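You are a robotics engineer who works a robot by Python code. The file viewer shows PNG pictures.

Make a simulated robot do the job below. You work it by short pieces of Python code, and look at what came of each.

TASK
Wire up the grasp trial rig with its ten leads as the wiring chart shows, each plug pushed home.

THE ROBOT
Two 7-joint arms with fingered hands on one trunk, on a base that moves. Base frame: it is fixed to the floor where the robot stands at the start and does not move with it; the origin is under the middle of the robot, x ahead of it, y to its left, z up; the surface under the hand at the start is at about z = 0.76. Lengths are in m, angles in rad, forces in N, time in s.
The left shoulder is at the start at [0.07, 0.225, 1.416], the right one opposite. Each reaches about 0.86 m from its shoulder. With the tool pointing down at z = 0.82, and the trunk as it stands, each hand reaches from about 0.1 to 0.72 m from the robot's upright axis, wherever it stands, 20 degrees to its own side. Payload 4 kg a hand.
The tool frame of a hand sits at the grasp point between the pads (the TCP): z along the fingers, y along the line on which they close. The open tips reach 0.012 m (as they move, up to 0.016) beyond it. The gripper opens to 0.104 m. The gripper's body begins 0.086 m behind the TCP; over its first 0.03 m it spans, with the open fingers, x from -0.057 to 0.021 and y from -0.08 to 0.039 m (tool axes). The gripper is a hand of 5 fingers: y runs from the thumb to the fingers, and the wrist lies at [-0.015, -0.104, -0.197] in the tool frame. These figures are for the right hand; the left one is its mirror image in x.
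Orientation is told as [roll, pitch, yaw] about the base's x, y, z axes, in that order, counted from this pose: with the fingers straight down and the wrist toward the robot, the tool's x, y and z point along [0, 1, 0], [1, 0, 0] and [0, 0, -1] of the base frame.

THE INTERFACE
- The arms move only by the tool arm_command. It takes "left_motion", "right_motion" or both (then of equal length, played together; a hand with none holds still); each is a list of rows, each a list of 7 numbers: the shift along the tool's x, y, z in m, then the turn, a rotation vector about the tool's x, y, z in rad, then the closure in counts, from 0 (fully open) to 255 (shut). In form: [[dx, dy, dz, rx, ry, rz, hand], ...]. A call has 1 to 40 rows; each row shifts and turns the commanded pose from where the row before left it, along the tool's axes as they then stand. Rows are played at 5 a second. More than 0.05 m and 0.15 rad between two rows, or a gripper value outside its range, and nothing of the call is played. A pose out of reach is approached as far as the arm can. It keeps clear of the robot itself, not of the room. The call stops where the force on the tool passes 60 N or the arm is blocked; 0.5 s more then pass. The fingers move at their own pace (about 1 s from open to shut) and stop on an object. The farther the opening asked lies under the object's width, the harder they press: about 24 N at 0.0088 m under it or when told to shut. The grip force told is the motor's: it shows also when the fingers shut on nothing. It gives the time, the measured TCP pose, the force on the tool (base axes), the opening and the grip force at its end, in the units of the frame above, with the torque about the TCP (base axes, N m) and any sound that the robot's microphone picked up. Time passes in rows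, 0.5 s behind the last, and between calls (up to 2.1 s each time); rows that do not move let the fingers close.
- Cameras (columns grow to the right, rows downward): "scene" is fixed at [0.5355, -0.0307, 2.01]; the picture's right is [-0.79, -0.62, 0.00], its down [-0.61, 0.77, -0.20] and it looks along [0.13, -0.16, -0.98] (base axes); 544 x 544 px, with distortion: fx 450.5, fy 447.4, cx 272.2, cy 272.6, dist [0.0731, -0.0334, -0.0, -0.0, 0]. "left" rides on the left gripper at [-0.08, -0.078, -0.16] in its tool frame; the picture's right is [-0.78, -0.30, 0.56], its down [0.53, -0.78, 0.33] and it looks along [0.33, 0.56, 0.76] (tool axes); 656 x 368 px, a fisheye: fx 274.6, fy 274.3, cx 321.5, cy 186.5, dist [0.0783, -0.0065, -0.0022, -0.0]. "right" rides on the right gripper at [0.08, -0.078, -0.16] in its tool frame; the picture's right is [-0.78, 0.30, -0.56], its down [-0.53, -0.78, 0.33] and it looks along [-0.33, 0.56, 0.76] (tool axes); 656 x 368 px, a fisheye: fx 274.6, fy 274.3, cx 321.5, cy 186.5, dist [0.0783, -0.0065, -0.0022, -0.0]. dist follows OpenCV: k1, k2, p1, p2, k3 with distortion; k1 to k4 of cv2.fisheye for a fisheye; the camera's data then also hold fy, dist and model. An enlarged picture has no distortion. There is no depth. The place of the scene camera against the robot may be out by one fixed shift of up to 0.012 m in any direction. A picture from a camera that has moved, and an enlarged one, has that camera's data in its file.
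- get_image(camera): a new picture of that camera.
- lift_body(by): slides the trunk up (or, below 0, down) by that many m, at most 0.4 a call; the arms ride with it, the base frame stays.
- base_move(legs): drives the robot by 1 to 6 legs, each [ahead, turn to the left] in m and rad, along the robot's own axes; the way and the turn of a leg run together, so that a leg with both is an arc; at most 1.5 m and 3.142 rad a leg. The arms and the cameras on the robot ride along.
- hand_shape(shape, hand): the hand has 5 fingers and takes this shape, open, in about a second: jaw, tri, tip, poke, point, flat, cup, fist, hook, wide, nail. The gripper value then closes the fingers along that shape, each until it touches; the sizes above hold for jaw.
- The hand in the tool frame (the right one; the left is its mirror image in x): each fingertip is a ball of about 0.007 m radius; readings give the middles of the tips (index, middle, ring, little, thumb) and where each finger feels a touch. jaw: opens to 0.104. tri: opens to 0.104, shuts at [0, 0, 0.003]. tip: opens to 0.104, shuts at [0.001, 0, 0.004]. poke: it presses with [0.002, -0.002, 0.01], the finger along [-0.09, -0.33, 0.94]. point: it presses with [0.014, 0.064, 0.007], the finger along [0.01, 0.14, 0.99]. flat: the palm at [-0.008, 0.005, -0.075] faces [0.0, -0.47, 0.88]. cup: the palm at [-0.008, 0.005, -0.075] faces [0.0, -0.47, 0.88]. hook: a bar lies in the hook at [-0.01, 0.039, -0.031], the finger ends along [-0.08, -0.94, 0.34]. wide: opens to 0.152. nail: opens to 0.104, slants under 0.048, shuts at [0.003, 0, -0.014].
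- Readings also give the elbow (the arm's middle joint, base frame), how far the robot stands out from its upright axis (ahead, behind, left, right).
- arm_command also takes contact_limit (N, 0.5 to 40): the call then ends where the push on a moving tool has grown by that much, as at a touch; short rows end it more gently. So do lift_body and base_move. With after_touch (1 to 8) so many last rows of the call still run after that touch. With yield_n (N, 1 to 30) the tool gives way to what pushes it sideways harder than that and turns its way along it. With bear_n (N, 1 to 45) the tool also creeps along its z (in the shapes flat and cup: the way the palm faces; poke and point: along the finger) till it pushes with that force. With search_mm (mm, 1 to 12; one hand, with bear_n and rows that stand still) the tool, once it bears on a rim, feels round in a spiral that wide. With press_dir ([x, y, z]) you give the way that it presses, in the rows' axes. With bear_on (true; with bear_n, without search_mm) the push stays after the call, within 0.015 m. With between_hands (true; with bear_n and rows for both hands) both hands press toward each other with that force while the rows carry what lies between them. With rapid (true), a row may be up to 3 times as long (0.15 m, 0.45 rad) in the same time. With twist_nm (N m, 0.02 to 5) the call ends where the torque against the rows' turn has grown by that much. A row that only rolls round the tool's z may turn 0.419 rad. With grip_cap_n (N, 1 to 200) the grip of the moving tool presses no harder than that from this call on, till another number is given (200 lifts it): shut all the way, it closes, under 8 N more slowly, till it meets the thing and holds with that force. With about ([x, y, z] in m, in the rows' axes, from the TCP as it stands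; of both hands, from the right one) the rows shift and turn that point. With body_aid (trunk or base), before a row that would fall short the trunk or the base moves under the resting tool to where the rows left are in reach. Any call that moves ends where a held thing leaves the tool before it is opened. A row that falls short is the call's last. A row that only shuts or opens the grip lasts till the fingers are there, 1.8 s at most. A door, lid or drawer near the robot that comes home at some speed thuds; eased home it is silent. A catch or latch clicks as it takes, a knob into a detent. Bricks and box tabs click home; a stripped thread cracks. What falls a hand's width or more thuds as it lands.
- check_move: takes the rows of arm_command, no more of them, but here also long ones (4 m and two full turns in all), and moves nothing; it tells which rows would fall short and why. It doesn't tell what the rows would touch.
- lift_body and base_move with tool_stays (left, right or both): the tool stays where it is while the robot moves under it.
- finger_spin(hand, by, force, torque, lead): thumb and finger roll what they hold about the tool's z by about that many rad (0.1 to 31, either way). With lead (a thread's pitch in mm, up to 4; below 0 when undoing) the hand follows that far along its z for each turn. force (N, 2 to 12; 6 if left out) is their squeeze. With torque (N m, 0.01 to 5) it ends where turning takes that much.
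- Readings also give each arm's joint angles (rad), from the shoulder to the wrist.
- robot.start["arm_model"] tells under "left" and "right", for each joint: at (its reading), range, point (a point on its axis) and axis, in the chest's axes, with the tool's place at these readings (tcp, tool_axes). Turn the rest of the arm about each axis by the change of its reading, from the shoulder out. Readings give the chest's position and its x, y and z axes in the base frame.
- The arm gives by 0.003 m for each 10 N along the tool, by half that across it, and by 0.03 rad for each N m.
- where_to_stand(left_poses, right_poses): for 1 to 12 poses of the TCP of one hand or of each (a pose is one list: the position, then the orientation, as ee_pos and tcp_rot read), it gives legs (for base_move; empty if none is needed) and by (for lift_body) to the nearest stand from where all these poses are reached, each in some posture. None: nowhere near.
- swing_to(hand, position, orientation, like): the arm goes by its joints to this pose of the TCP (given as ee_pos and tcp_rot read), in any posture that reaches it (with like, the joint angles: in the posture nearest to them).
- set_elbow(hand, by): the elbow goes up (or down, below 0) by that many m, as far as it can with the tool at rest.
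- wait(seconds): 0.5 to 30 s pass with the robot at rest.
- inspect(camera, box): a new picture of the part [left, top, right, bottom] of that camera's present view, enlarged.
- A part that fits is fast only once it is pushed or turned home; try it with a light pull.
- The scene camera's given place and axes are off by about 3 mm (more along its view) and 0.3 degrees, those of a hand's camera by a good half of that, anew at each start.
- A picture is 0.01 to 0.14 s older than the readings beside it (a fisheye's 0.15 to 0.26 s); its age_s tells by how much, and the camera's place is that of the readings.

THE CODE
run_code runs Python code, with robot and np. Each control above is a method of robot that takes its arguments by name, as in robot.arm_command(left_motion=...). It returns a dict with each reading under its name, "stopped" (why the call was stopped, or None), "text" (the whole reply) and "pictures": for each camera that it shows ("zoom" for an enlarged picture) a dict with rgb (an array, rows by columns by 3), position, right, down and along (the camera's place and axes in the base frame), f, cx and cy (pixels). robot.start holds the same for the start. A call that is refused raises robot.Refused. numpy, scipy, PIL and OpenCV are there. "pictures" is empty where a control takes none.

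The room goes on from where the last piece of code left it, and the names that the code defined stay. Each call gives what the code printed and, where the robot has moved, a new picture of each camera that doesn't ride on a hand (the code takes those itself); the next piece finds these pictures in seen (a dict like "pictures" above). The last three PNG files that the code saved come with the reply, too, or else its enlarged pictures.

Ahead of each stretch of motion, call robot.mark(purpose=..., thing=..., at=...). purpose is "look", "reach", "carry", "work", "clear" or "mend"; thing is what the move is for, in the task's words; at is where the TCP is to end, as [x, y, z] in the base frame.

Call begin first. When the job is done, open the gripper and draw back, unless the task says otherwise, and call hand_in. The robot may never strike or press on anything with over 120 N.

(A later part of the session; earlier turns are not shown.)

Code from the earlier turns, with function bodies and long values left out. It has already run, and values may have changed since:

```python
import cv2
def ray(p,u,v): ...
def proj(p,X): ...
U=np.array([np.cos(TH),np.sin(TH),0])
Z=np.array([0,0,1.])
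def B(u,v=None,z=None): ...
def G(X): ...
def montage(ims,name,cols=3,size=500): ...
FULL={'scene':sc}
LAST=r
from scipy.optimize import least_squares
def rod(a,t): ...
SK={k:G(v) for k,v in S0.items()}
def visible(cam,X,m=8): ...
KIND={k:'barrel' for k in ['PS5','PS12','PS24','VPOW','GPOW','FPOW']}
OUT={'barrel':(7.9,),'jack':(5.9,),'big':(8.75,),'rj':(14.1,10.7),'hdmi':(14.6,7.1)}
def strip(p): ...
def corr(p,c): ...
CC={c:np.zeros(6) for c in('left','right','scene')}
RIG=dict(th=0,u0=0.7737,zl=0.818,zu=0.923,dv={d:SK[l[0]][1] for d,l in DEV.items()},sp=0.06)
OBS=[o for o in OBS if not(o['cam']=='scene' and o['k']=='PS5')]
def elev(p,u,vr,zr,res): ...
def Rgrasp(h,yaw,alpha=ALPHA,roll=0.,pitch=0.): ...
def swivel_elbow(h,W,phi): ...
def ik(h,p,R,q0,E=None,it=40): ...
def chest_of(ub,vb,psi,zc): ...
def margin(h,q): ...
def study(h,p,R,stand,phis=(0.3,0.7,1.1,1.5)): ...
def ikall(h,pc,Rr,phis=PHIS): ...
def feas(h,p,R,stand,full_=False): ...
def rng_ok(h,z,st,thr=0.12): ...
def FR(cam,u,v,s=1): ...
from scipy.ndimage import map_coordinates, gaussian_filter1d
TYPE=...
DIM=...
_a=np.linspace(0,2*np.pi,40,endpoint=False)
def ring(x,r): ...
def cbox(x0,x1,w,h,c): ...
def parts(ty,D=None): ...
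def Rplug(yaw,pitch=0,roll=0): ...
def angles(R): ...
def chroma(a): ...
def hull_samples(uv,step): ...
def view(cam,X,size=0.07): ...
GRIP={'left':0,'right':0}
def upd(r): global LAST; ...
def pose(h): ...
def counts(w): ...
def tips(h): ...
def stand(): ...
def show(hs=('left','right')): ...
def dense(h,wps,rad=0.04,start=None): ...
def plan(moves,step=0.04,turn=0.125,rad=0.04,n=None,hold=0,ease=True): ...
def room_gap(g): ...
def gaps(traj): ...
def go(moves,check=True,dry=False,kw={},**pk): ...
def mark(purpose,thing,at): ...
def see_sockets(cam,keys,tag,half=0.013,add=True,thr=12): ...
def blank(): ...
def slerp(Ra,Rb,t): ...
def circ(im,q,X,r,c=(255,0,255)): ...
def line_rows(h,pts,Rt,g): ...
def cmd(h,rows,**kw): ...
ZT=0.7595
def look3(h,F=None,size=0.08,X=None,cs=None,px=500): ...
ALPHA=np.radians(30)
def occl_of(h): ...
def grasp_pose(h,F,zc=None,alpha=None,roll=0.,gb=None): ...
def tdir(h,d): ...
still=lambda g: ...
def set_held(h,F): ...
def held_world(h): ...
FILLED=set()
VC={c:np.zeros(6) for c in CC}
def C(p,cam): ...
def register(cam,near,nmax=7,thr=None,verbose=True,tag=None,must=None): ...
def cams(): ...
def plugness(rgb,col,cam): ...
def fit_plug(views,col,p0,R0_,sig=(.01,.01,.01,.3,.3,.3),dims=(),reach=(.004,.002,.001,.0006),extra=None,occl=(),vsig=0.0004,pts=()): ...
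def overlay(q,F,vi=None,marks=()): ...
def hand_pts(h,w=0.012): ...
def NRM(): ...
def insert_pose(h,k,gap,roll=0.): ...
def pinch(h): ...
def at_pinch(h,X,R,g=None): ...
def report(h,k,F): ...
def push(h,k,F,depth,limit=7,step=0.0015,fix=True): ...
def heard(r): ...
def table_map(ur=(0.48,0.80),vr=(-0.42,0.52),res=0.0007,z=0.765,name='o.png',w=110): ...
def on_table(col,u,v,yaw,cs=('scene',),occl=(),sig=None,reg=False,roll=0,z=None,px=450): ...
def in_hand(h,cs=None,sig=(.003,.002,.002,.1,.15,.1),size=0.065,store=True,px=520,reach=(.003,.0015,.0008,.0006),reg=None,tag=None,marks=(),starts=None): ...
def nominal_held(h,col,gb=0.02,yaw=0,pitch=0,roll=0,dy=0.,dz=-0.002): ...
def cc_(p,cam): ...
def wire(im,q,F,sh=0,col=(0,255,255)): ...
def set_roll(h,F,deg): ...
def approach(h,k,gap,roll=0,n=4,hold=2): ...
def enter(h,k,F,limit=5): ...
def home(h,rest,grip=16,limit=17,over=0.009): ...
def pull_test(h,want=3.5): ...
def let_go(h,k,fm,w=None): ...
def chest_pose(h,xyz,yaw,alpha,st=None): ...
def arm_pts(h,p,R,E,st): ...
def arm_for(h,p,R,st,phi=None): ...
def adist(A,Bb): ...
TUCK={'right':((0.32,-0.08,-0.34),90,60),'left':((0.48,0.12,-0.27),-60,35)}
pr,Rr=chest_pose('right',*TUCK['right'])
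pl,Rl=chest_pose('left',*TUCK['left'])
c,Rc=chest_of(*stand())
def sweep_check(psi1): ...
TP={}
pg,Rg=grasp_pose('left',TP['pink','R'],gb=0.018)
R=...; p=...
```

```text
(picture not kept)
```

```python
go({'left':[(pg+B(-0.02,0.03,0.09),Rg),(pg+[0,0,0.03],Rg)]},hold=1,check=False);show(['left'])
def refit(h,F,cs=None,sig=(.003,.003,.0005,.02,.02,.1),px=450):
    cams();g=G(F['p']);F2=on_table(F['col'],g[0],g[1],np.degrees(angles(F['R'])[0]),cs or(h,),occl=occl_of(h),sig=sig,px=px);return F2
F=refit('left',TP['pink','R'])
a=F['ims'][0];b=overlay(view('scene',pinch('left'),0.14)[1],F);montage([a,b],'m.png',2,500)
see_sockets('left',[k for k in SK if k not in FILLED],'left5')
```

```text
t 97.6 stopped: None stand [ 0.122  0.049 -0.754  1.262] {}
  left tcp [ 0.7015 -0.376   0.782 ] F [-0.2  0.  -0.2] w 0.0211 gf 0.2 elbow [0.489 0.024 1.013] q [0.654, 0.065, -0.642, 0.88, -0.12, -0.747, 1.541]
pink [ 0.6994 -0.389   0.7654] yaw,pitch,roll [-95.7   0.1  -0.1] [97] 0.38
GPOW [ 2.1 -0.6] 15  | GDATA [ 1.2 -0.7] 38  | SOUT None 0 X |
at 98 s; pictures: scene, m.png
```

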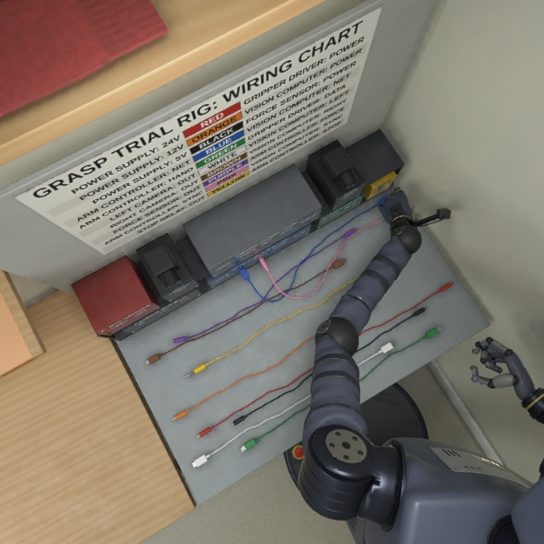

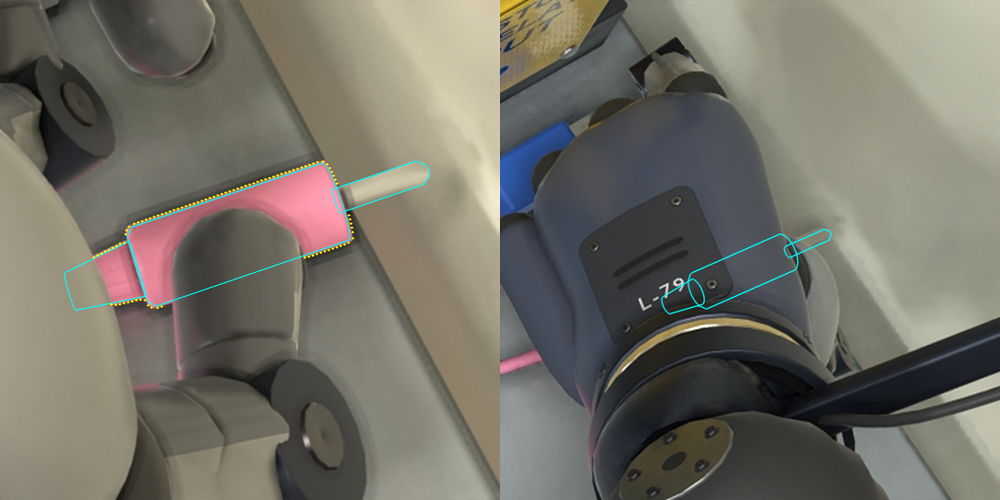

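```python
def descend(h,pg,Rg,g=None,side=0.):
    p,R=pose(h);z0=p[2]-pg[2];zs=[z for z in(0.034,0.027,0.020,0.014,0.009,0.006,0.004) if z<z0-0.003]+[0.0025,0.001,-0.0003,-0.0016,-0.003]
    r=cmd(h,line_rows(h,[pg+[0,0,z] for z in zs],Rg,GRIP[h] if g is None else g),contact_limit=2.5)
    T=tips(h)[[0,4]];print('down: tips above table',((T[:,2]-ZT)*1000).round(1),'F',G(r[h+'_force']).round(1),r['stopped'] is not None,r.get(h+'_touch'))
    return (T[:,2]-ZT).mean()
def close(h,F,cap=6):
    g=GRIP[h];r=cmd(h,[still(g),still(255),still(255)],bear_n=3,press_dir=tdir(h,-Z),grip_cap_n=cap)
    T=np.array(r[h+'_fingertips']);sep=T[0,1]-T[4,1];tc=r.get(h+'_touch');print('closed: sep',round(sep*1000,1),'gf',r[h+'_grip_force'],T[[0,4]].tolist(),tc)
    c=tips(h)[[0,4]].mean(0);gb=(F['p']-c)@F['R'][:,0];nominal_held(h,F['col'],gb,0,4,0)
    return sep>DIM[TYPE[F['col']]]['w']+0.008 and bool(tc) and tc[0] is not None and tc[4] is not None
pg,Rg=grasp_pose('left',F,gb=0.018)
mark('reach','pink lead, right plug',pg)
hh=descend('left',pg,Rg)
if hh<0.0105 and close('left',F):
    pi_,Ri=insert_pose('left','VSYNC',0.011);X0=pinch('left')
    mark('carry','pink lead to VISION COMPUTER: SYNC',pi_)
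    mv={'left':[at_pinch('left',X0+B(0,0.003,0.035),Rg),at_pinch('left',B(0.675,-0.30,0.88),slerp(Rg,Ri,0.2)),at_pinch('left',B(0.655,-0.13,0.93),slerp(Rg,Ri,0.8)),(pi_-NRM()*0.03,Ri),(pi_,Ri)]}
    go(mv,step=0.03,turn=0.11,hold=2,kw=dict(grip_cap_n=8));show(['left'])
    F=in_hand('left',reg=B(SK['VSYNC']),size=0.08,marks=[B(SK['VSYNC'])],sig=(.003,.003,.002,.15,.15,.15),starts=[(0,0,0),(0,8,0),(6,4,0),(-6,4,0)]);report('left','VSYNC',F)
else: look3('left',F)
```

```text
down: tips above table [9.4 9.9] F [ 0.5 -0.7  0.3] True [[0.004, 0.021, -0.0077], None, None, None, None]
closed: sep 22.6 gf 6.1 [[-0.0035, 0.0099, -0.0142], [-0.0038, -0.0127, -0.0153]] [[-0.0007, 0.0068, -0.0111], None, None, None, [-0.0018, -0.007, -0.0142]]
rows 23 | every row is in reach
left fingertips at the last pose, as now bent (base frame): [[0.673, -0.288, 0.926], [0.641, -0.289, 0.949], [0.623, -0.285, 0.948], [0.611, -0.281, 0.948], [0.663, -0.307, 0.927]] | {('left', 'table'): (0.0111, 0, 0), ('left', 'rig'): (0.0175, 0, 3)}
t 106.3 stopped: None stand [ 0.122  0.05  -0.754  1.262] {'left_mean force': [-0.08, -0.07, -0.48], 'left_touch': [[-0.0028, 0.0036, -0.0119], None, None, None, [-0.0023, -0.0075, -0.0127]], 'right_mean force': [-0.14, -0.44, -0.03]}
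  left tcp [ 0.7352 -0.0209  0.9104] F [-0.1 -0.1  0.2] w 0.0057 gf 3.6 elbow [0.41  0.075 0.957] q [0.33, -0.031, -0.005, 1.689, -0.935, -1.986, 2.115]
left 3; scene 7; in hand: front rel. pinch [17.1 -1.7  0.6] yaw,pitch,roll [ 0.7 11.3 -2.1] [97, 43] 0.47 sd [0.3 0.3 0.7] [7.5 0.8 0.6]
tip rel. socket (in,left,up) mm [-13.25  -2.48   2.27] front gap 27.13 yaw,pitch,roll deg [ 0.5  7.4 -2. ]
at 106 s; pictures: scene, m.png
```

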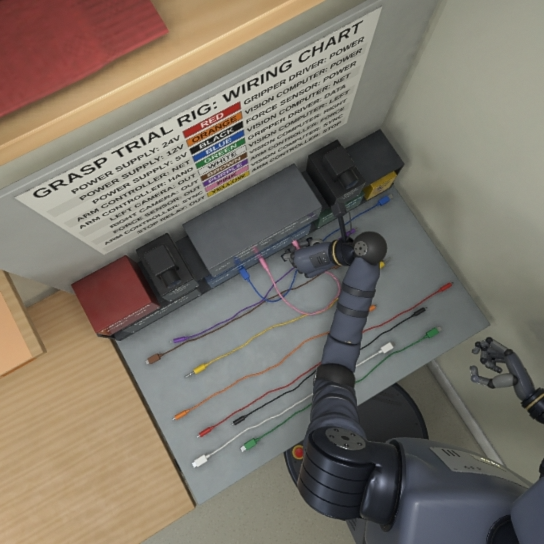

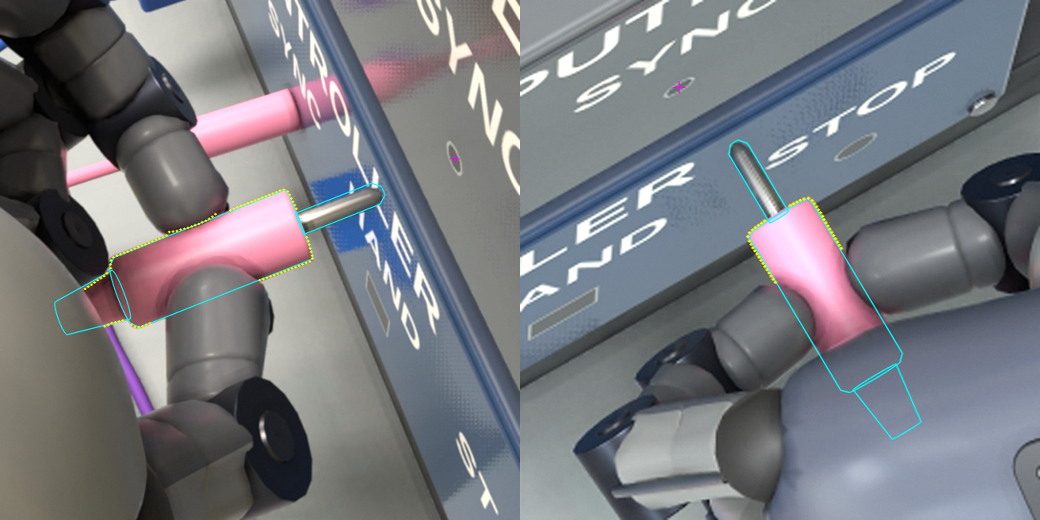

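```python
def can(h,wps,**pk):
    rows,_=plan({h:wps},**pk);return robot.check_move(**{h+'_motion':rows[h][:40]})['text'].split('\n')[0]
for roll in(0,-0.1,-0.2,-0.3,-0.4):
    a=insert_pose('left','VSYNC',0.003,roll);b=insert_pose('left','VSYNC',-0.02,roll)
    print(roll,can('left',[a],n=4)[:150],round(float(feas('left',*a,stand())),2),gaps({'left':[insert_pose('left','VSYNC',-0.014,roll)+(225,)]}))
blank()
```

```text
0 every row is in reach 0.12 {('left', 'rig'): (0.0085, 0, 2)}
-0.1 every row is in reach 0.13 {('left', 'rig'): (0.0085, 0, 2)}
-0.2 every row is in reach 0.13 {('left', 'rig'): (0.0085, 0, 2)}
-0.3 every row is in reach 0.15 {('left', 'rig'): (0.0085, 0, 2)}
-0.4 every row is in reach 0.17 {('left', 'rig'): (0.0085, 0, 2)}
at 106 s; pictures: scene, m.png
```

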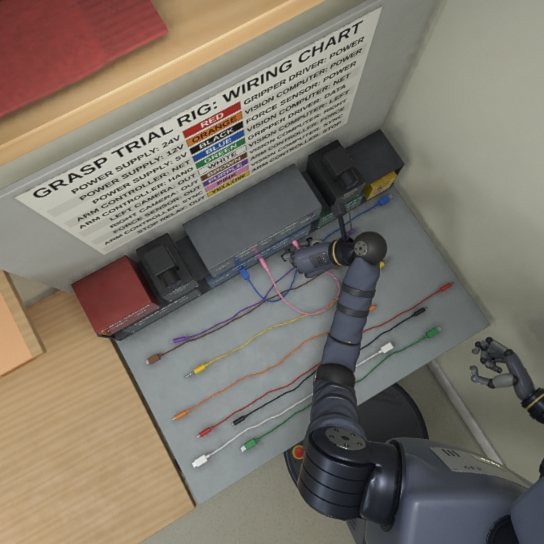

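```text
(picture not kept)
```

```python
approach('left','VSYNC',0.0025);show(['left'])
F=in_hand('left',reg=B(SK['VSYNC']),size=0.07,marks=[B(SK['VSYNC'])],sig=(.002,.002,.001,.1,.1,.1));report('left','VSYNC',F)
```

```text
gaps at home {('left', 'rig'): (0.0085, 0, 2)}
t 107.6 stopped: None stand [ 0.124  0.05  -0.754  1.262] {'left_mean force': [-0.01, -0.1, 0.15], 'left_touch': [[-0.0027, 0.0042, -0.0123], None, None, None, [-0.0017, -0.0067, -0.0129]], 'right_mean force': [-0.2, 0.08, -0.33]}
  left tcp [ 0.7442 -0.0169  0.9126] F [ 0.1  0.7 -1.2] w 0.0057 gf 4.1 elbow [0.428 0.057 0.97 ] q [0.405, -0.047, 0.079, 1.634, -0.927, -2.016, 1.988]
left no sockets
left 0; scene 7; in hand: front rel. pinch [16.7 -2.3  2.2] yaw,pitch,roll [-0.1 12.9 -1.6] [95, 42] 0.46 sd [0.29 0.31 0.61] [5.5 1.  0.5]
tip rel. socket (in,left,up) mm [-2.55  0.53  3.14] front gap 16.54 yaw,pitch,roll deg [-0.4  1.7 -1.5]
at 108 s; pictures: scene, m.png
```

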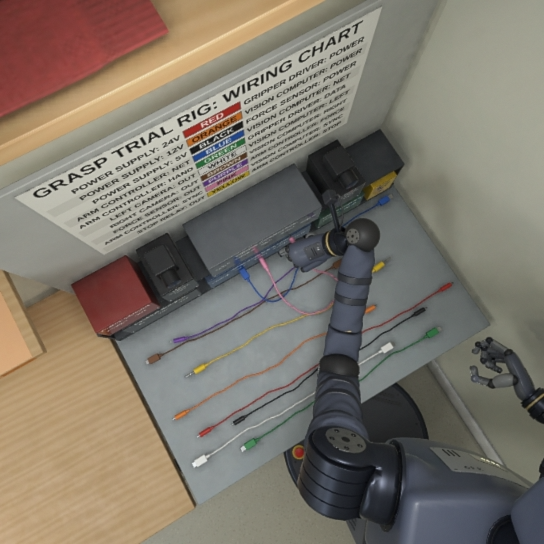

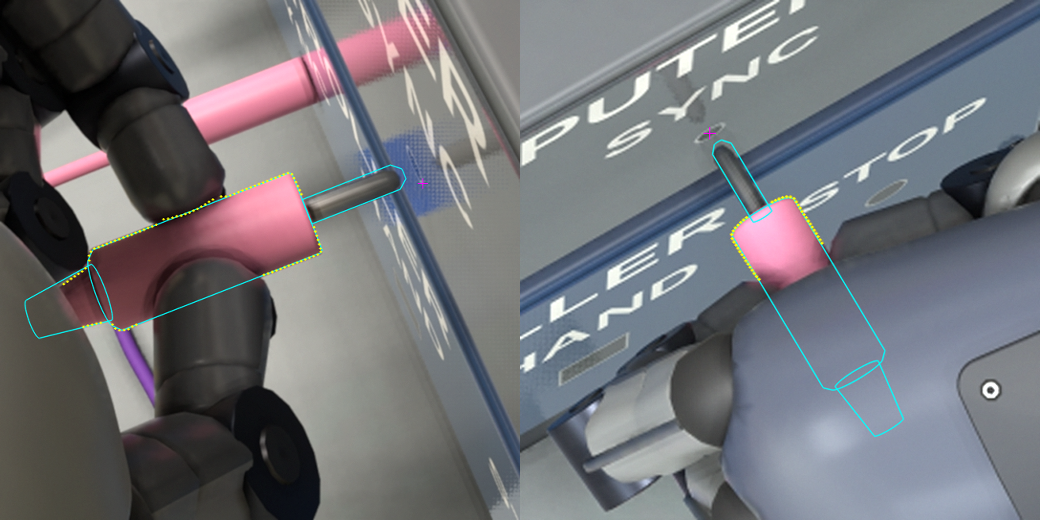

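```python
PLUGGED={'ASYNC':'pink','ANET':'blue'}
def plug_shift(cam,k):
    col=PLUGGED[k];p_=B(SK[k]);R_2=Rplug(RIG['th']);c=p_-NRM()*0.018
    if not visible(cam,c,15): return None
    v_=view(cam,c,0.06);Fk=fit_plug([v_],col,p_,R_2,sig=(1e-5,)*3+(.01,.01,.01),vsig=0.003,occl=occl_of('left')+occl_of('right'),reach=(.003,.0015,.0007))
    return Fk,v_
Fk,v_=plug_shift('left','ASYNC');print(Fk['nu']*1000,Fk['n'],Fk['rms'])
a=overlay(v_[1],Fk,0)
q=view('scene',B(SK['VSYNC']),0.025)[1];b=overlay(q,None,marks=[B(SK['VSYNC']),B(SK['VSYNC']+[0,0,0.002])])
q2=view('left',B(SK['VSYNC']),0.03)[1];c_=overlay(q2,None,marks=[B(SK['VSYNC']),B(SK['VSYNC']+[0,0,0.002])])
montage([a,b,c_],'m.png',3,500)
```

```text
[[ 0.3587 -3.235   0.0965]] [99] 0.24809074228336814
at 108 s; pictures: m.png
```

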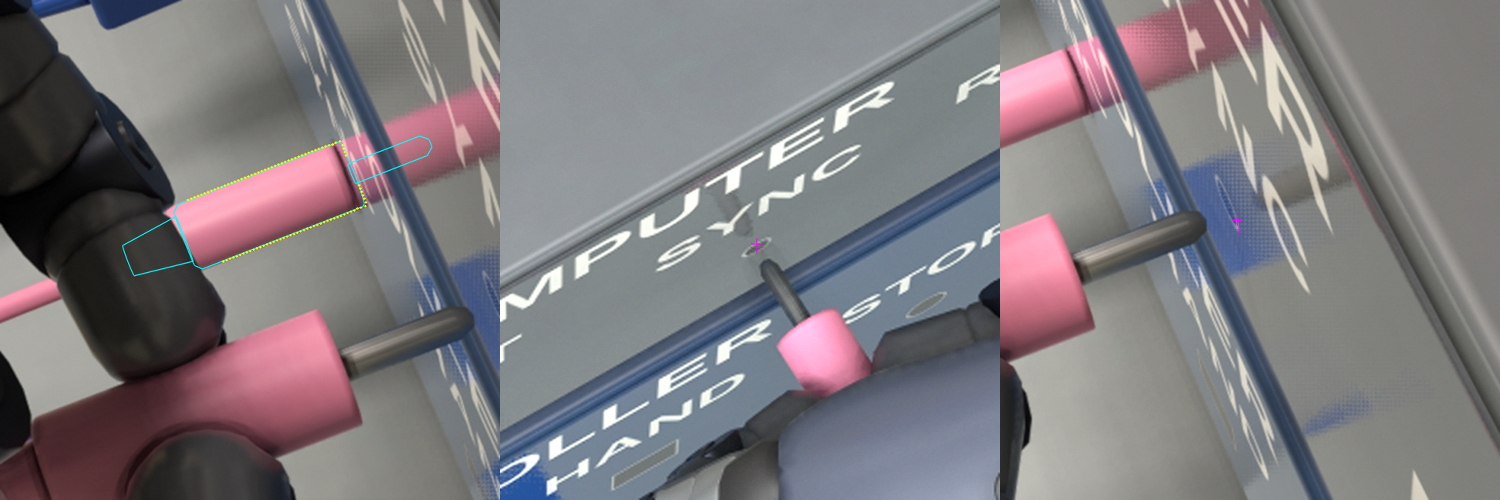

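```python
def outline(k,grow=0.):
    s=OUT[KIND[k]]
    if len(s)==1: a=np.c_[np.cos(_a),np.sin(_a)]*(s[0]/2-0.4+grow)
    else:
        w,h=s[0]/2-0.4+grow,s[1]/2-0.4+grow;t=np.linspace(-1,1,12)
        a=np.vstack([np.c_[t*w,np.full(12,h)],np.c_[t*w,np.full(12,-h)],np.c_[np.full(12,w),t*h][1:-1],np.c_[np.full(12,-w),t*h][1:-1]])
    return B(SK[k])+a[:,:1]*1e-3*np.cross(Z,NRM())+a[:,1:]*1e-3*Z
def find_socket2(q,k,rng=0.005):
    c=B(SK[k]);u0=proj(q,c);d=c-q['position'];ppm=np.mean([np.linalg.norm(proj(q,c+e*1e-3)-u0)*1e3 for e in np.linalg.svd(d[None])[2][1:]])
    im=q['rgb'].astype(np.float32);g=cv2.GaussianBlur(im.min(2)*0.6+im.mean(2)*0.4,(0,0),0.6)
    O=proj(q,outline(k));Oi=proj(q,outline(k,-1.1));Oo=proj(q,outline(k,1.1))
    for A,sg in((Oi,-1),(Oo,1)):
        dd=A-O;l=np.linalg.norm(dd,axis=1,keepdims=True)
        if sg>0: A[:]=O+dd/l*np.maximum(l,2.5)
    def score(S):
        f=lambda A:map_coordinates(g,[(A[None,:,1]+S[:,None,1]),(A[None,:,0]+S[:,None,0])],order=1,mode='nearest')
        o=f(O);a=np.clip(o-f(Oo),-25,25);b=np.clip(o-f(Oi),-25,25);return (np.minimum(a,b)*0.5+(a+b)*0.25).mean(1)
    k_=int(rng*ppm);S=np.array([(x,y) for x in range(-k_,k_+1) for y in range(-k_,k_+1)],float);s=score(S);b=S[s.argmax()]
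    far=np.linalg.norm(S-b,axis=1)>0.0015*ppm;second=s[far].max()
    S2=b+np.array([(x,y) for x in np.arange(-2,2.01,.2) for y in np.arange(-2,2.01,.2)]);s2=score(S2);w=np.maximum(s2-0.93*s2.max(),0)
    b=(S2*w[:,None]).sum(0)/max(w.sum(),1e-9)
    return u0+b,s2.max(),second,b/ppm
def register(cam,near,nmax=7,thr=None,verbose=True,tag=None,must=None):
    VC[cam]=np.zeros(6);keys=[k for k in sorted(SK,key=lambda k:np.linalg.norm(B(SK[k])-near)) if k not in FILLED and visible(cam,B(SK[k]),12) and (FULL[cam]['position']-B(SK[k]))@NRM()<-0.004][:nmax];ob=[]
    for k in keys:
        _,q=view(cam,B(SK[k]),0.045);uv,s,s2,b=find_socket2(q,k,0.005 if cam!='scene' else 0.0015)
        if verbose>1: print(cam,k,round(s,1),round(s2,1),(b*1000).round(2))
        if s>(thr or(7 if cam!='scene' else 3.5)) and s>s2*1.25:
            raw=strip(q);raw.update({a:FULL[cam][a] for a in('position','right','down','along')});ob.append(dict(cam=cam,k=k,p=raw,uv=uv,view=tag,s=s))
    if not ob: print(cam,'no sockets');return []
    def err(x,o):
        ro,rd=ray(corr(o['p'],CC[cam]+x),*o['uv']);d=B(SK[o['k']])-ro;return d-(d@rd)*rd
    def res(x): return np.concatenate([err(x,o)/0.00015 for o in ob]+[x[:3]/(0.0012 if cam!='scene' else 0.0003),x[3:]/(0.002 if cam!='scene' else 0.0003)])
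    x=least_squares(res,np.zeros(6),loss='soft_l1',x_scale=1e-3).x
    ob=[o for o in ob if np.linalg.norm(err(x,o))<0.0006]
    if ob: x=least_squares(res,x,x_scale=1e-3).x;VC[cam]=x
    if verbose: print(cam,'reg',(VC[cam]*1000).round(1),[(o['k'],round(float(np.linalg.norm(err(x,o))*1000),1)) for o in ob])
    if tag and cam!='scene': OBS.extend(ob)
    return ob
register('left',B(SK['VSYNC']),verbose=2);register('scene',B(SK['VSYNC']),verbose=2)
F=in_hand('left',reg=B(SK['VSYNC']),size=0.07,marks=[B(SK['VSYNC'])],sig=(.003,.003,.003,.1,.1,.1));report('left','VSYNC',F);print(F['nu']*1000)
```

```text
left VSYNC 16.3 7.7 [-1.11 -2.5 ]
left VNET 8.4 4.4 [-0.94 -2.19]
left VRIGHT 16.4 3.6 [-1.17 -2.69]
left AHAND 3.5 1.1 [-0.96 -2.78]
left ASTOP 7.4 5.9 [-1.04 -2.94]
left VPOW 7.0 4.5 [ 1.16 -4.93]
left VLEFT 1.9 0.9 [ 2.97 -4.64]
left reg [ 0.8  2.2 -1.2 -0.9  0.4  0.2] [('VSYNC', 0.1), ('VNET', 0.0), ('VRIGHT', 0.0)]
scene VSYNC 13.5 1.0 [0.04 0.04]
scene VNET 15.8 0.9 [-0.01  0.03]
scene VRIGHT 15.4 1.5 [0.05 0.04]
scene AHAND 15.4 -1.1 [-0.01 -0.04]
scene ASTOP 12.1 0.2 [0.01 0.02]
scene VPOW 13.3 0.5 [0.02 0.12]
scene RCAM 18.8 4.6 [0.04 0.04]
scene reg [-0. -0.  0. -0. -0.  0.] [('VSYNC', 0.0), ('VNET', 0.0), ('VRIGHT', 0.0), ('AHAND', 0.1), ('ASTOP', 0.0), ('VPOW', 0.1), ('RCAM', 0.0)]
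left 3; scene 7; in hand: front rel. pinch [17.5 -3.2 -0.7] yaw,pitch,roll [ 1.  10.9 -2.1] [83, 40] 0.41 sd [0.3  0.32 0.8 ] [5.5 0.9 0.5]
tip rel. socket (in,left,up) mm [-2.34 -0.1  -0.37] front gap 16.34 yaw,pitch,roll deg [ 0.7 -0.3 -1.8]
[[ 0.0194  0.1586  0.1327]
 [-0.1506  0.024   0.163 ]]
at 108 s; pictures: m.png
```

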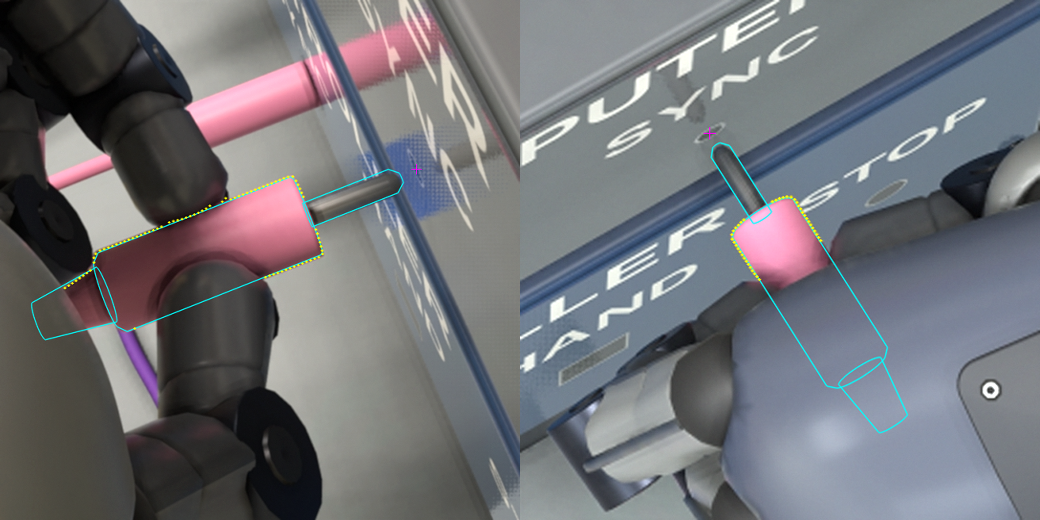

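```python
F['p']=F['p']-Z*0.0003
rest=enter('left','VSYNC',F,limit=4)
if rest<0.008: r=home('left',rest)
show(['left']);look3('left',None,0.06,B(SK['VSYNC'])-NRM()*0.012,cs=('left','scene'),px=450)
```

```text
moved 11.4 mm; []
front gap now about 4.9 F [-1.5  0.6  0.3] True
home: moved 12.3 of 4.9 F [-8.3  1.9  0.5] [] stopped False [-0.0033, 0.0087, -0.0133] [-0.0004, -0.0116, -0.0141]
t 112.2 stopped: None stand [ 0.121  0.05  -0.755  1.263] {'left_touch': [[-0.0038, 0.0036, -0.008], None, None, None, [0.0003, -0.0066, -0.0107]]}
  left tcp [ 0.7679 -0.0166  0.9145] F [-8.3  1.9  0.5] w 0.0053 gf 15.4 elbow [0.446 0.052 0.974] q [0.456, -0.007, 0.089, 1.553, -0.885, -1.997, 2.005]
at 112 s; pictures: scene, m.png
```

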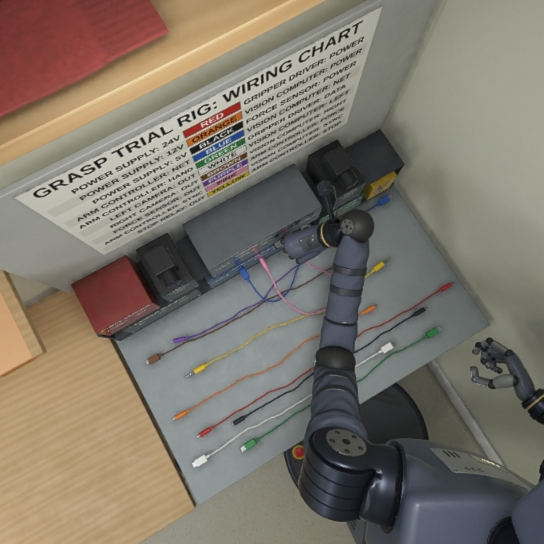

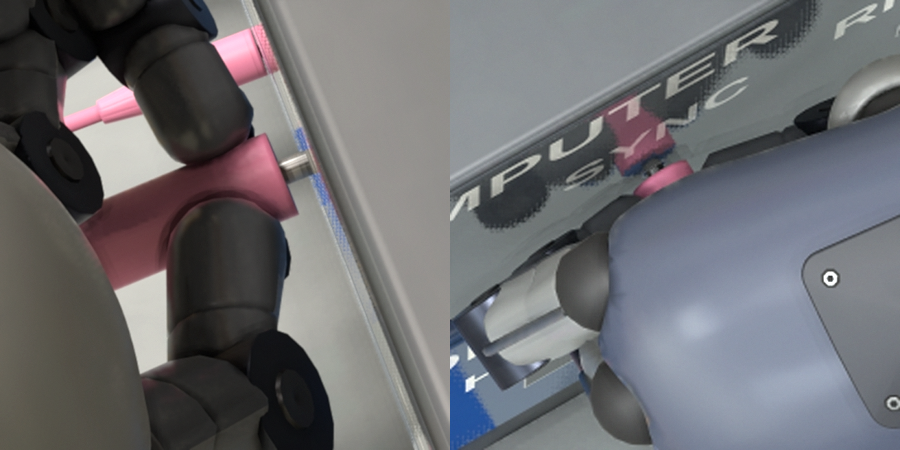

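```python
n=NRM();p,R=pose('left');mark('mend','pink plug into VISION COMPUTER: SYNC',p-n*0.008)
g=counts(0.016)
cmd('left',line_rows('left',[p-n*0.004],R,g))
p,R=pose('left')
cmd('left',line_rows('left',[p-n*0.005,p-n*0.010,p-n*0.010],R,g))
cams();a=overlay(view('left',B(SK['VSYNC'])-n*0.015,0.06)[1],None)
cmd('left',[still(255)]*3,grip_cap_n=16);show(['left']);print(LAST['left_fingertips'])
cams();b=overlay(view('left',B(SK['VSYNC'])-n*0.015,0.06)[1],None);montage([a,b],'m.png',2,450)
```

```text
t 115.7 stopped: None stand [ 0.124  0.05  -0.754  1.262] {'left_mean force': [-0.04, 0.84, 0.47], 'left_touch': [[-0.0076, 0.0049, -0.0086], None, None, None, [-0.0021, -0.007, -0.0097]], 'right_mean force': [-0.01, -0.03, 0.07]}
  left tcp [ 0.7574 -0.0194  0.9132] F [-0.8  1.7  0.3] w 0.0055 gf 16.4 elbow [0.439 0.057 0.972] q [0.433, -0.019, 0.08, 1.588, -0.897, -2.011, 2.002]
[[-0.0048, 0.0101, -0.0132], [0.008, -0.0038, -0.0552], [0.0245, -0.0072, -0.0632], [0.0359, -0.0065, -0.0688], [-0.0032, -0.0124, -0.0145]]
at 116 s; pictures: scene, m.png
```

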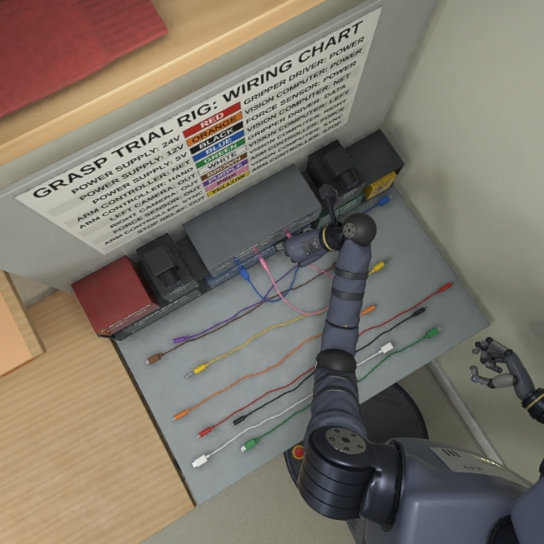

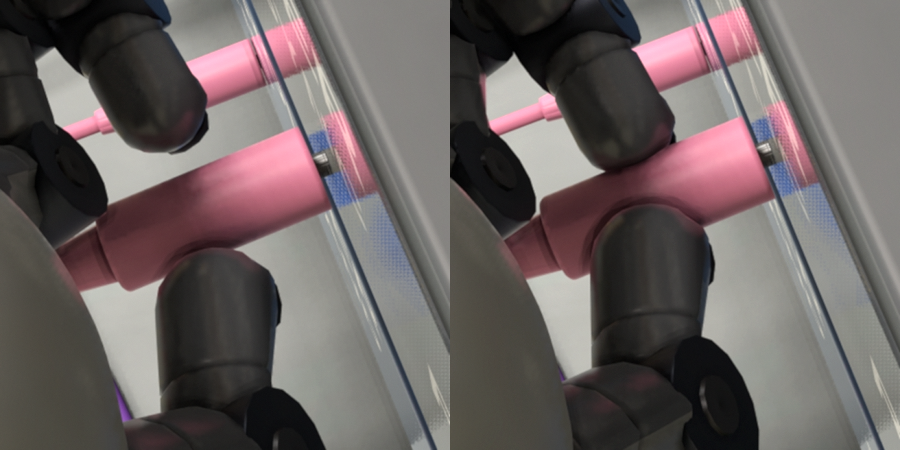

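```python
mark('work','pink plug into VISION COMPUTER: SYNC',pose('left')[0]+n*0.004)
r=home('left',0.0035,grip=18,limit=16,over=0.008);show(['left']);look3('left',None,0.06,B(SK['VSYNC'])-NRM()*0.012,cs=('left','scene'),px=450)
```

```text
home: moved 5.1 of 3.5 F [-14.4   2.7   0.4] ['heard: snap'] stopped False [-0.0034, 0.0099, -0.0128] [-0.0015, -0.0113, -0.0163]
t 117.8 stopped: None stand [ 0.119  0.05  -0.754  1.261] {'left_touch': [[-0.0045, 0.0045, -0.0095], None, None, None, [0.0002, -0.0057, -0.0106]]}
  left tcp [ 0.7625 -0.0185  0.9141] F [-14.4   2.7   0.4] w 0.0061 gf 18.0 elbow [0.445 0.052 0.972] q [0.45, -0.014, 0.089, 1.56, -0.89, -1.998, 2.005]
at 118 s; pictures: scene, m.png
```

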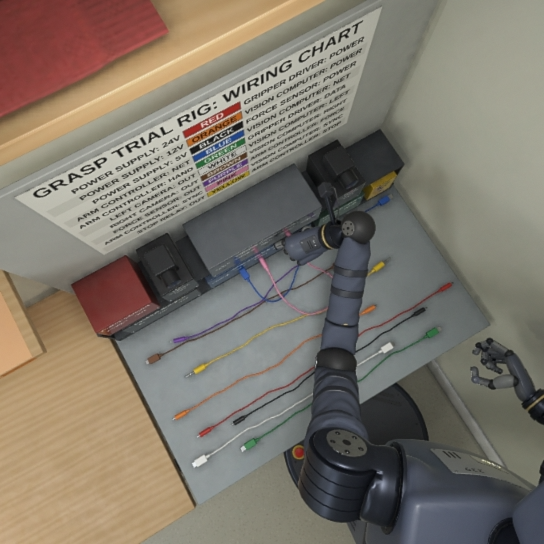

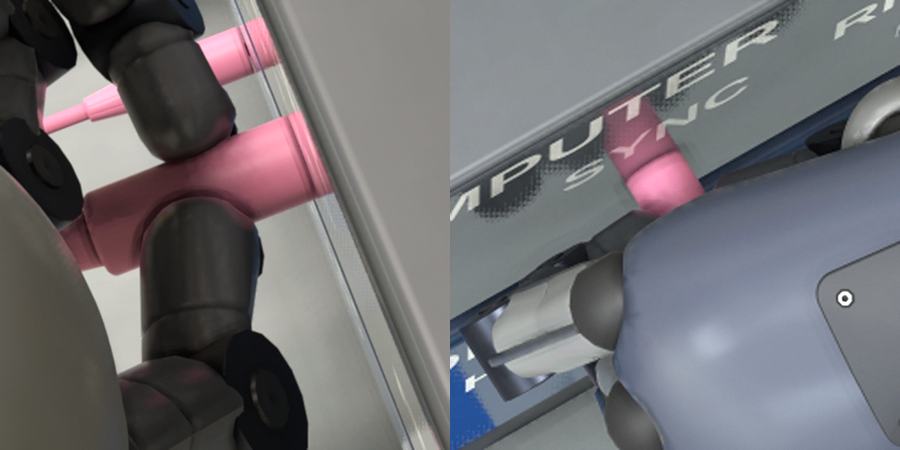

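```python
def home(h,rest,grip=17,limit=16,over=0.008):
    n=NRM();cmd(h,[still(255)]*2,grip_cap_n=grip)
    if LAST[h+'_grip_force']<grip-3: cmd(h,[still(255)]*2)
    print('grip',LAST[h+'_grip_force'],end=' ')
    p,R=pose(h);ds=np.arange(1,int(np.ceil((rest+over)/0.0015))+1)*0.0015
    r=cmd(h,line_rows(h,[p+n*d for d in ds],R,255),contact_limit=limit)
    print('home: moved',round((pose(h)[0]-p)@n*1000,1),'of',round(rest*1000,1),'F',G(r[h+'_force']).round(1),heard(r),'stopped',r['stopped'] is not None);return r
fm=pull_test('left',4.5);PLUGGED['VSYNC']='pink'
let_go('left','VSYNC',fm)
p,R=pose('left')
Ro=Rgrasp('left',np.radians(-90),ALPHA,roll=np.radians(3));IT=np.array([0.,0.0565,0.003])
print('thumb lower than index by',(Ro@(IT-[0,-0.058,0.002]))[2])
at_index=lambda X,R_2,g=None:(X-R_2@IT,R_2,g)
hover=at_index(B(0.760,-0.336,0.80),Ro,0)
mark('reach','blue lead, right plug',hover[0])
mv={'left':[(p+B(-0.014,-0.002,0.024),R),(p+B(-0.06,-0.08,0.045),slerp(R,Ro,0.35)),(hover[0]+B(-0.025,0.03,0.09),slerp(R,Ro,0.95),60),hover]}
go(mv,dry=True);blank()
```

```text
pull 4.7 N; hand back 1.1 mm []
thumb lower than index by 0.005127628443750176
rows 17 | every row is in reach
left fingertips at the last pose, as now bent (base frame): [[0.538, -0.575, 0.814], [0.533, -0.537, 0.846], [0.539, -0.519, 0.844], [0.543, -0.507, 0.842], [0.511, -0.561, 0.815]] | {('left', 'rig'): (0.0016, 16, 3)}
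at 120 s; pictures: scene, m.png
```

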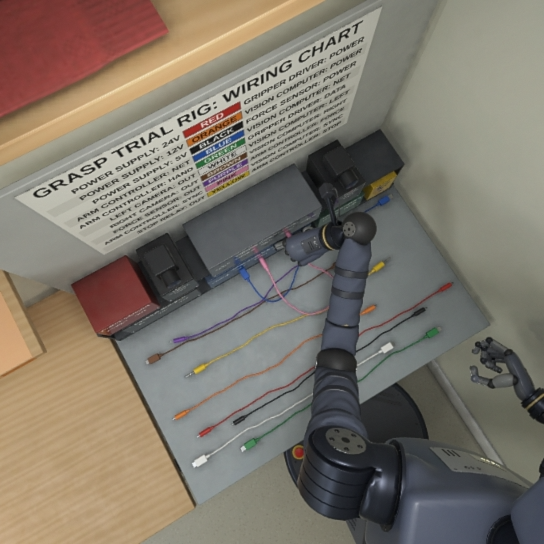

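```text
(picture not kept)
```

```python
go(mv,check=False,hold=2);show(['left']);print(LAST['left_fingertips'],G(tips('left')[0]))
cams();register('left',tips('left')[0]);X=tips('left')[0]
ims=[]
for cam,s in(('left',0.11),('scene',0.12)):
    q=view(cam,X+B(-0.005,0.005,-0.012),s)[1];im=overlay(q,TP['blue','R']);circ(im,q,X,0.007);ims.append(im)
montage(ims,'m.png',2,560);table_map((0.48,0.80),(-0.42,0.2),0.0007)
```

```text
t 123.8 stopped: None stand [ 0.123  0.051 -0.754  1.263] {'left_mean force': [-0.02, -0.08, -0.55], 'right_mean force': [0.01, 0.25, 0.22]}
  left tcp [ 0.7015 -0.3318  0.8002] F [-0.1  0.6 -0.1] w 0.1034 gf 0.0 elbow [0.489 0.075 0.986] q [0.534, 0.162, -0.651, 1.168, -0.213, -0.927, 1.66]
[[0.0001, 0.0581, 0.002], [0.0085, -0.0039, -0.0474], [0.0259, -0.0073, -0.0557], [0.0359, -0.0083, -0.0626], [-0.0005, -0.0605, 0.0021]] [ 0.7596 -0.3329  0.8011]
left reg [ 2.1 -1.7  1.1 -0.8 -0.5 -0.6] [('SOUT', 0.0), ('GPOW', 0.1), ('RCAM', 0.1), ('ASTOP', 0.1)]
at 124 s; pictures: scene, m.png, o.png
```

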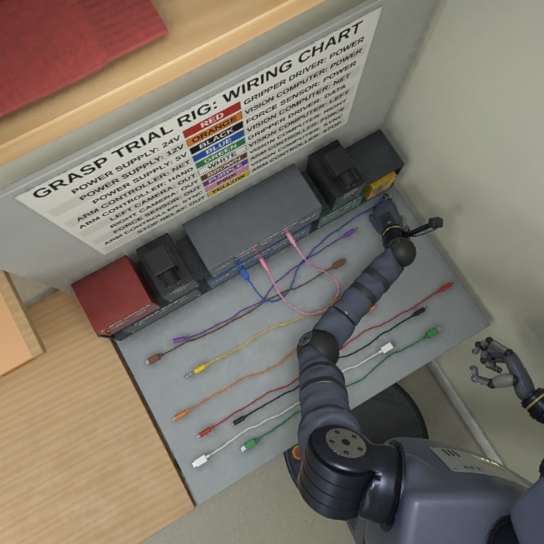

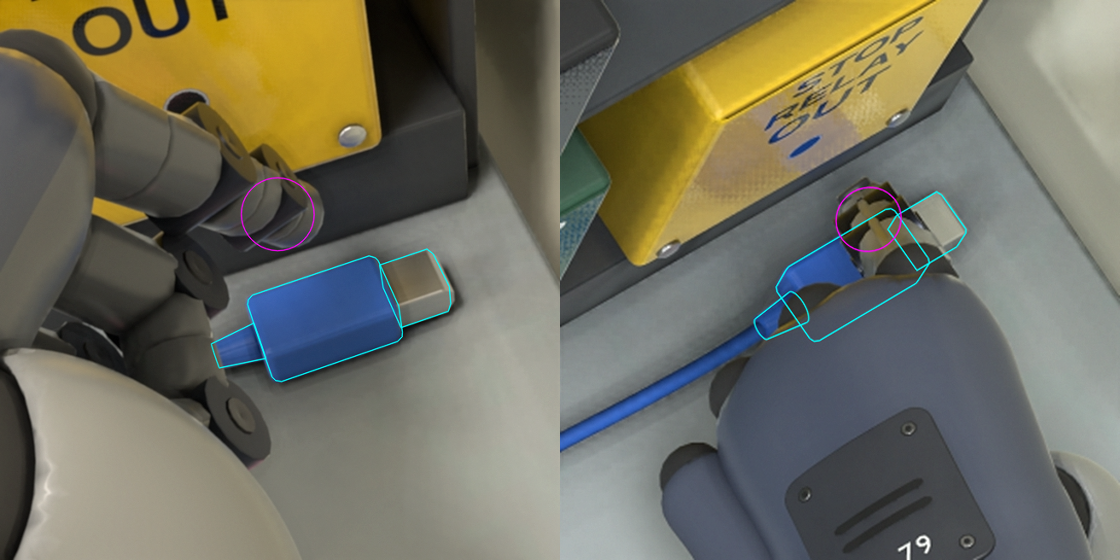

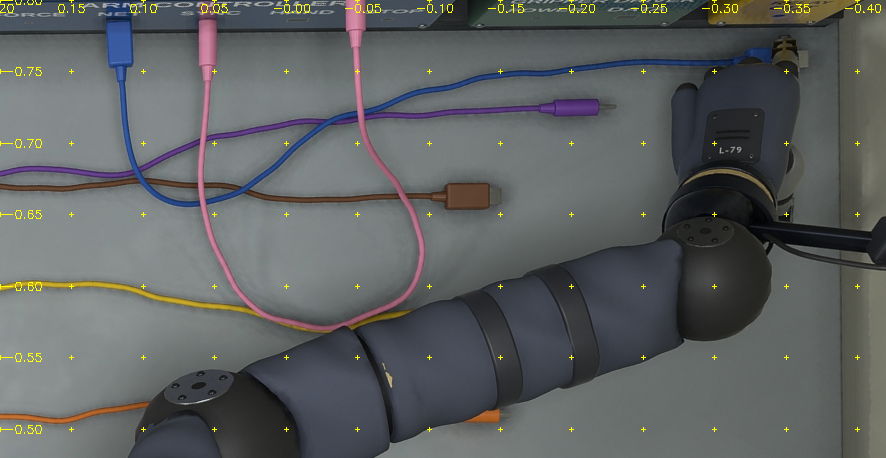

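```python
IT=np.array([0.,0.058,0.002])
mark('work','blue lead, right plug: draw it out from the rig',at_index(B(0.712,-0.333,0.78),Ro)[0])
pts=[at_index(B(u,-0.333,z),Ro)[0] for u,z in[(0.762,0.795),(0.7635,0.789),(0.7645,0.785),(0.7645,0.783),(0.7645,0.7815),(0.7645,0.780),(0.7645,0.7785),(0.764,0.777)]]
r=cmd('left',line_rows('left',pts,Ro,0),contact_limit=2.2);show(['left']);print(G(tips('left')[0]))
p,R=pose('left')
r=cmd('left',line_rows('left',[p-U*d for d in(0,0.002,0.007,0.014,0.022,0.030,0.038,0.045,0.051,0.055)],Ro,0),bear_n=2,press_dir=tdir('left',-Z));show(['left']);print(G(tips('left')[0]))
Fx=dict(TP['blue','R']);Fx['p']=Fx['p']-U*0.055
look3('left',Fx,0.12,B(0.71,-0.33,0.77),cs=('left','scene'))
```

```text
t 125.9 stopped: None stand [ 0.122  0.051 -0.754  1.263] {'left_touch': [[0.0025, 0.0568, 0.0077], None, None, None, None]}
  left tcp [ 0.7077 -0.3337  0.7762] F [-1.1  1.1  1.6] w 0.1022 gf 0.1 elbow [0.485 0.066 0.987] q [0.539, 0.134, -0.648, 1.063, -0.271, -0.846, 1.71]
[ 0.7648 -0.3359  0.7781]
t 128.4 stopped: None stand [ 0.122  0.051 -0.754  1.263] {'left_touch': [[0.0026, 0.0573, 0.0068], None, None, None, None]}
  left tcp [ 0.6512 -0.3325  0.7772] F [ 0.2 -0.   2.4] w 0.1022 gf 0.1 elbow [0.455 0.077 0.973] q [0.443, 0.106, -0.667, 1.213, -0.346, -0.955, 1.735]
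[ 0.7086 -0.3333  0.7787]
at 128 s; pictures: scene, m.png
```

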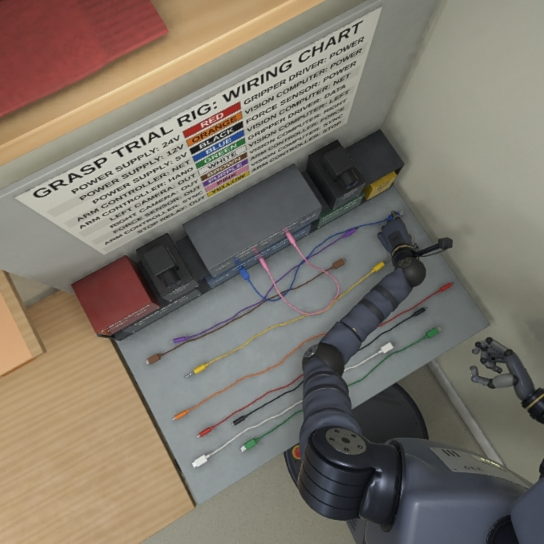

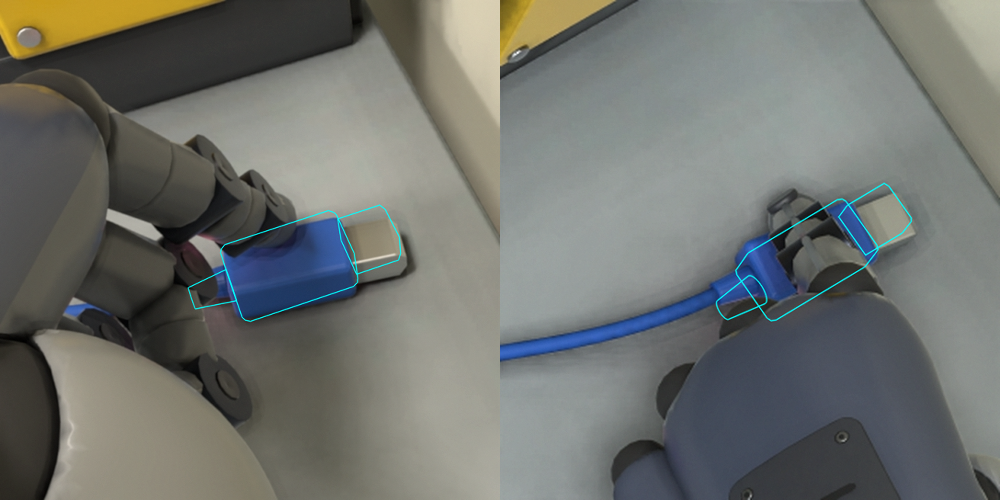

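```python
cams();F=on_table('blue',0.7005,-0.3515,-100,('left',),occl=[(tips('left')[0],0.011)],sig=(.005,.005,.0005,.02,.02,.15))
pg,Rg=grasp_pose('left',F,gb=0.020);p,R=pose('left')
mark('reach','blue lead, right plug',pg)
go({'left':[(p+B(0.003,0,0.018),R,40),(pg+B(-0.02,0,0.035),Rg,counts(0.026)),(pg+[0,0,0.025],Rg)]},hold=2);show(['left'])
F=refit('left',F)
a=F['ims'][0];b=overlay(view('scene',pinch('left'),0.14)[1],F);montage([a,b],'m.png',2,450)
```

```text
blue [ 0.6997 -0.3517  0.766 ] yaw,pitch,roll [-97.   -0.1  -0.3] [94] 0.27
rows 8 | every row is in reach
left fingertips at the last pose, as now bent (base frame): [[0.573, -0.606, 0.775], [0.535, -0.548, 0.814], [0.542, -0.531, 0.814], [0.547, -0.519, 0.813], [0.471, -0.548, 0.777]] | {('left', 'rig'): (0.0119, 5, 3), ('left', 'table'): (0.026, 5, 0)}
t 130.5 stopped: None stand [ 0.123  0.051 -0.754  1.263] {'left_mean force': [0.26, -0.18, -0.36], 'right_mean force': [0.24, -0.37, -0.12]}
  left tcp [ 0.703  -0.3371  0.7765] F [ 0.2  0.1 -0.4] w 0.0284 gf 4.5 elbow [0.494 0.072 0.995] q [0.564, 0.168, -0.641, 1.054, -0.052, -0.787, 1.491]
blue [ 0.6933 -0.351   0.7662] yaw,pitch,roll [-104.8    0.4   -2. ] [110] 0.34
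at 130 s; pictures: scene, m.png
```

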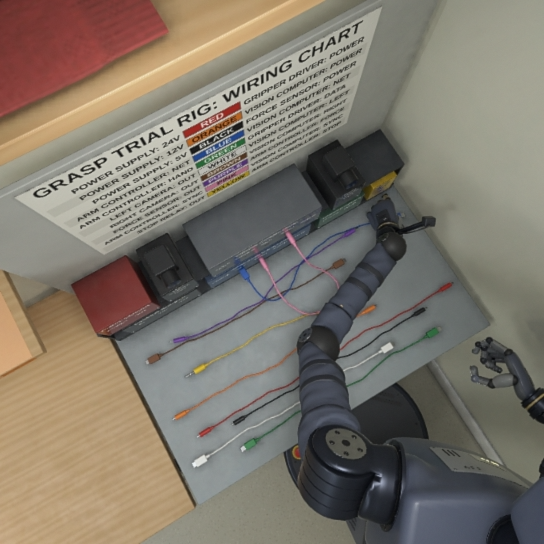

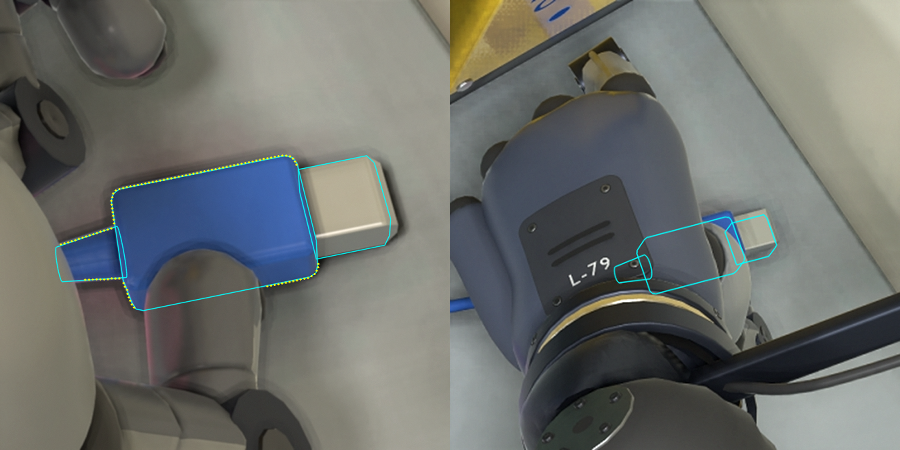

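```python
DIM['rj']['pl']=0.0128
pg,Rg=grasp_pose('left',F,gb=0.020,alpha=np.radians(33))
hh=descend('left',pg,Rg)
ok=hh<0.0105 and close('left',F,cap=8)
if ok:
    nominal_held('left','blue',0.021,0,3,0,dy=-0.002)
    pi_,Ri=insert_pose('left','VNET',0.012);X0=pinch('left')
    mark('carry','blue lead to VISION COMPUTER: NET',pi_)
    mv={'left':[at_pinch('left',X0+B(-0.002,0.003,0.035),Rg),at_pinch('left',B(0.675,-0.27,0.89),slerp(Rg,Ri,0.25)),at_pinch('left',B(0.655,-0.11,0.975),slerp(Rg,Ri,0.75)),(pi_+B(-0.04,0.003,0.035),Ri),(pi_,Ri)]}
    go(mv,step=0.03,turn=0.11,hold=2);show(['left'])
    F=in_hand('left',reg=B(SK['VNET']),size=0.08,marks=[B(SK['VNET'])],sig=(.003,.003,.002,.15,.15,.15),starts=[(0,0,0),(0,8,0),(6,4,0),(-6,4,0)]);report('left','VNET',F)
else: look3('left',F,cs=('left','scene'))
```

```text
down: tips above table [8.1 9.7] F [ 0.1 -0.3  0.7] True [None, [0.0127, 0.0018, -0.024], None, None, None]
closed: sep 26.9 gf 8.2 [[-0.0031, 0.0124, -0.0133], [-0.0031, -0.0145, -0.0146]] [[-0.0014, 0.0095, -0.0118], None, None, None, [-0.0015, -0.0091, -0.0133]]
rows 25 | every row is in reach
left fingertips at the last pose, as now bent (base frame): [[0.696, -0.224, 0.922], [0.659, -0.225, 0.953], [0.643, -0.222, 0.95], [0.631, -0.218, 0.949], [0.685, -0.249, 0.923]] | {('left', 'table'): (0.0121, 0, 0), ('left', 'rig'): (0.0216, 0, 7)}
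t 140.4 stopped: None stand [ 0.123  0.051 -0.754  1.263] {'left_mean force': [0.83, -0.2, 0.15], 'left_touch': [[-0.0042, 0.008, -0.0131], None, None, None, [-0.003, -0.0086, -0.0153]], 'right_mean force': [-0.27, -0.26, 0.03]}
  left tcp [0.7345 0.044  0.9076] F [0.3 0.  0.3] w 0.0115 gf 4.0 elbow [0.387 0.106 0.946] q [0.199, -0.009, 0.112, 1.857, -0.922, -1.909, 2.018]
left 7; scene 7; in hand: front rel. pinch [19.5 -2.7  2.1] yaw,pitch,roll [-2.2 10.2 -4.9] [86, 75] 0.43 sd [0.33 0.31 0.77] [1.1 0.4 0.2]
tip rel. socket (in,left,up) mm [-12.27   0.61   0.75] front gap 24.96 yaw,pitch,roll deg [-2.7  6.8 -5.2]
at 140 s; pictures: scene, m.png
```

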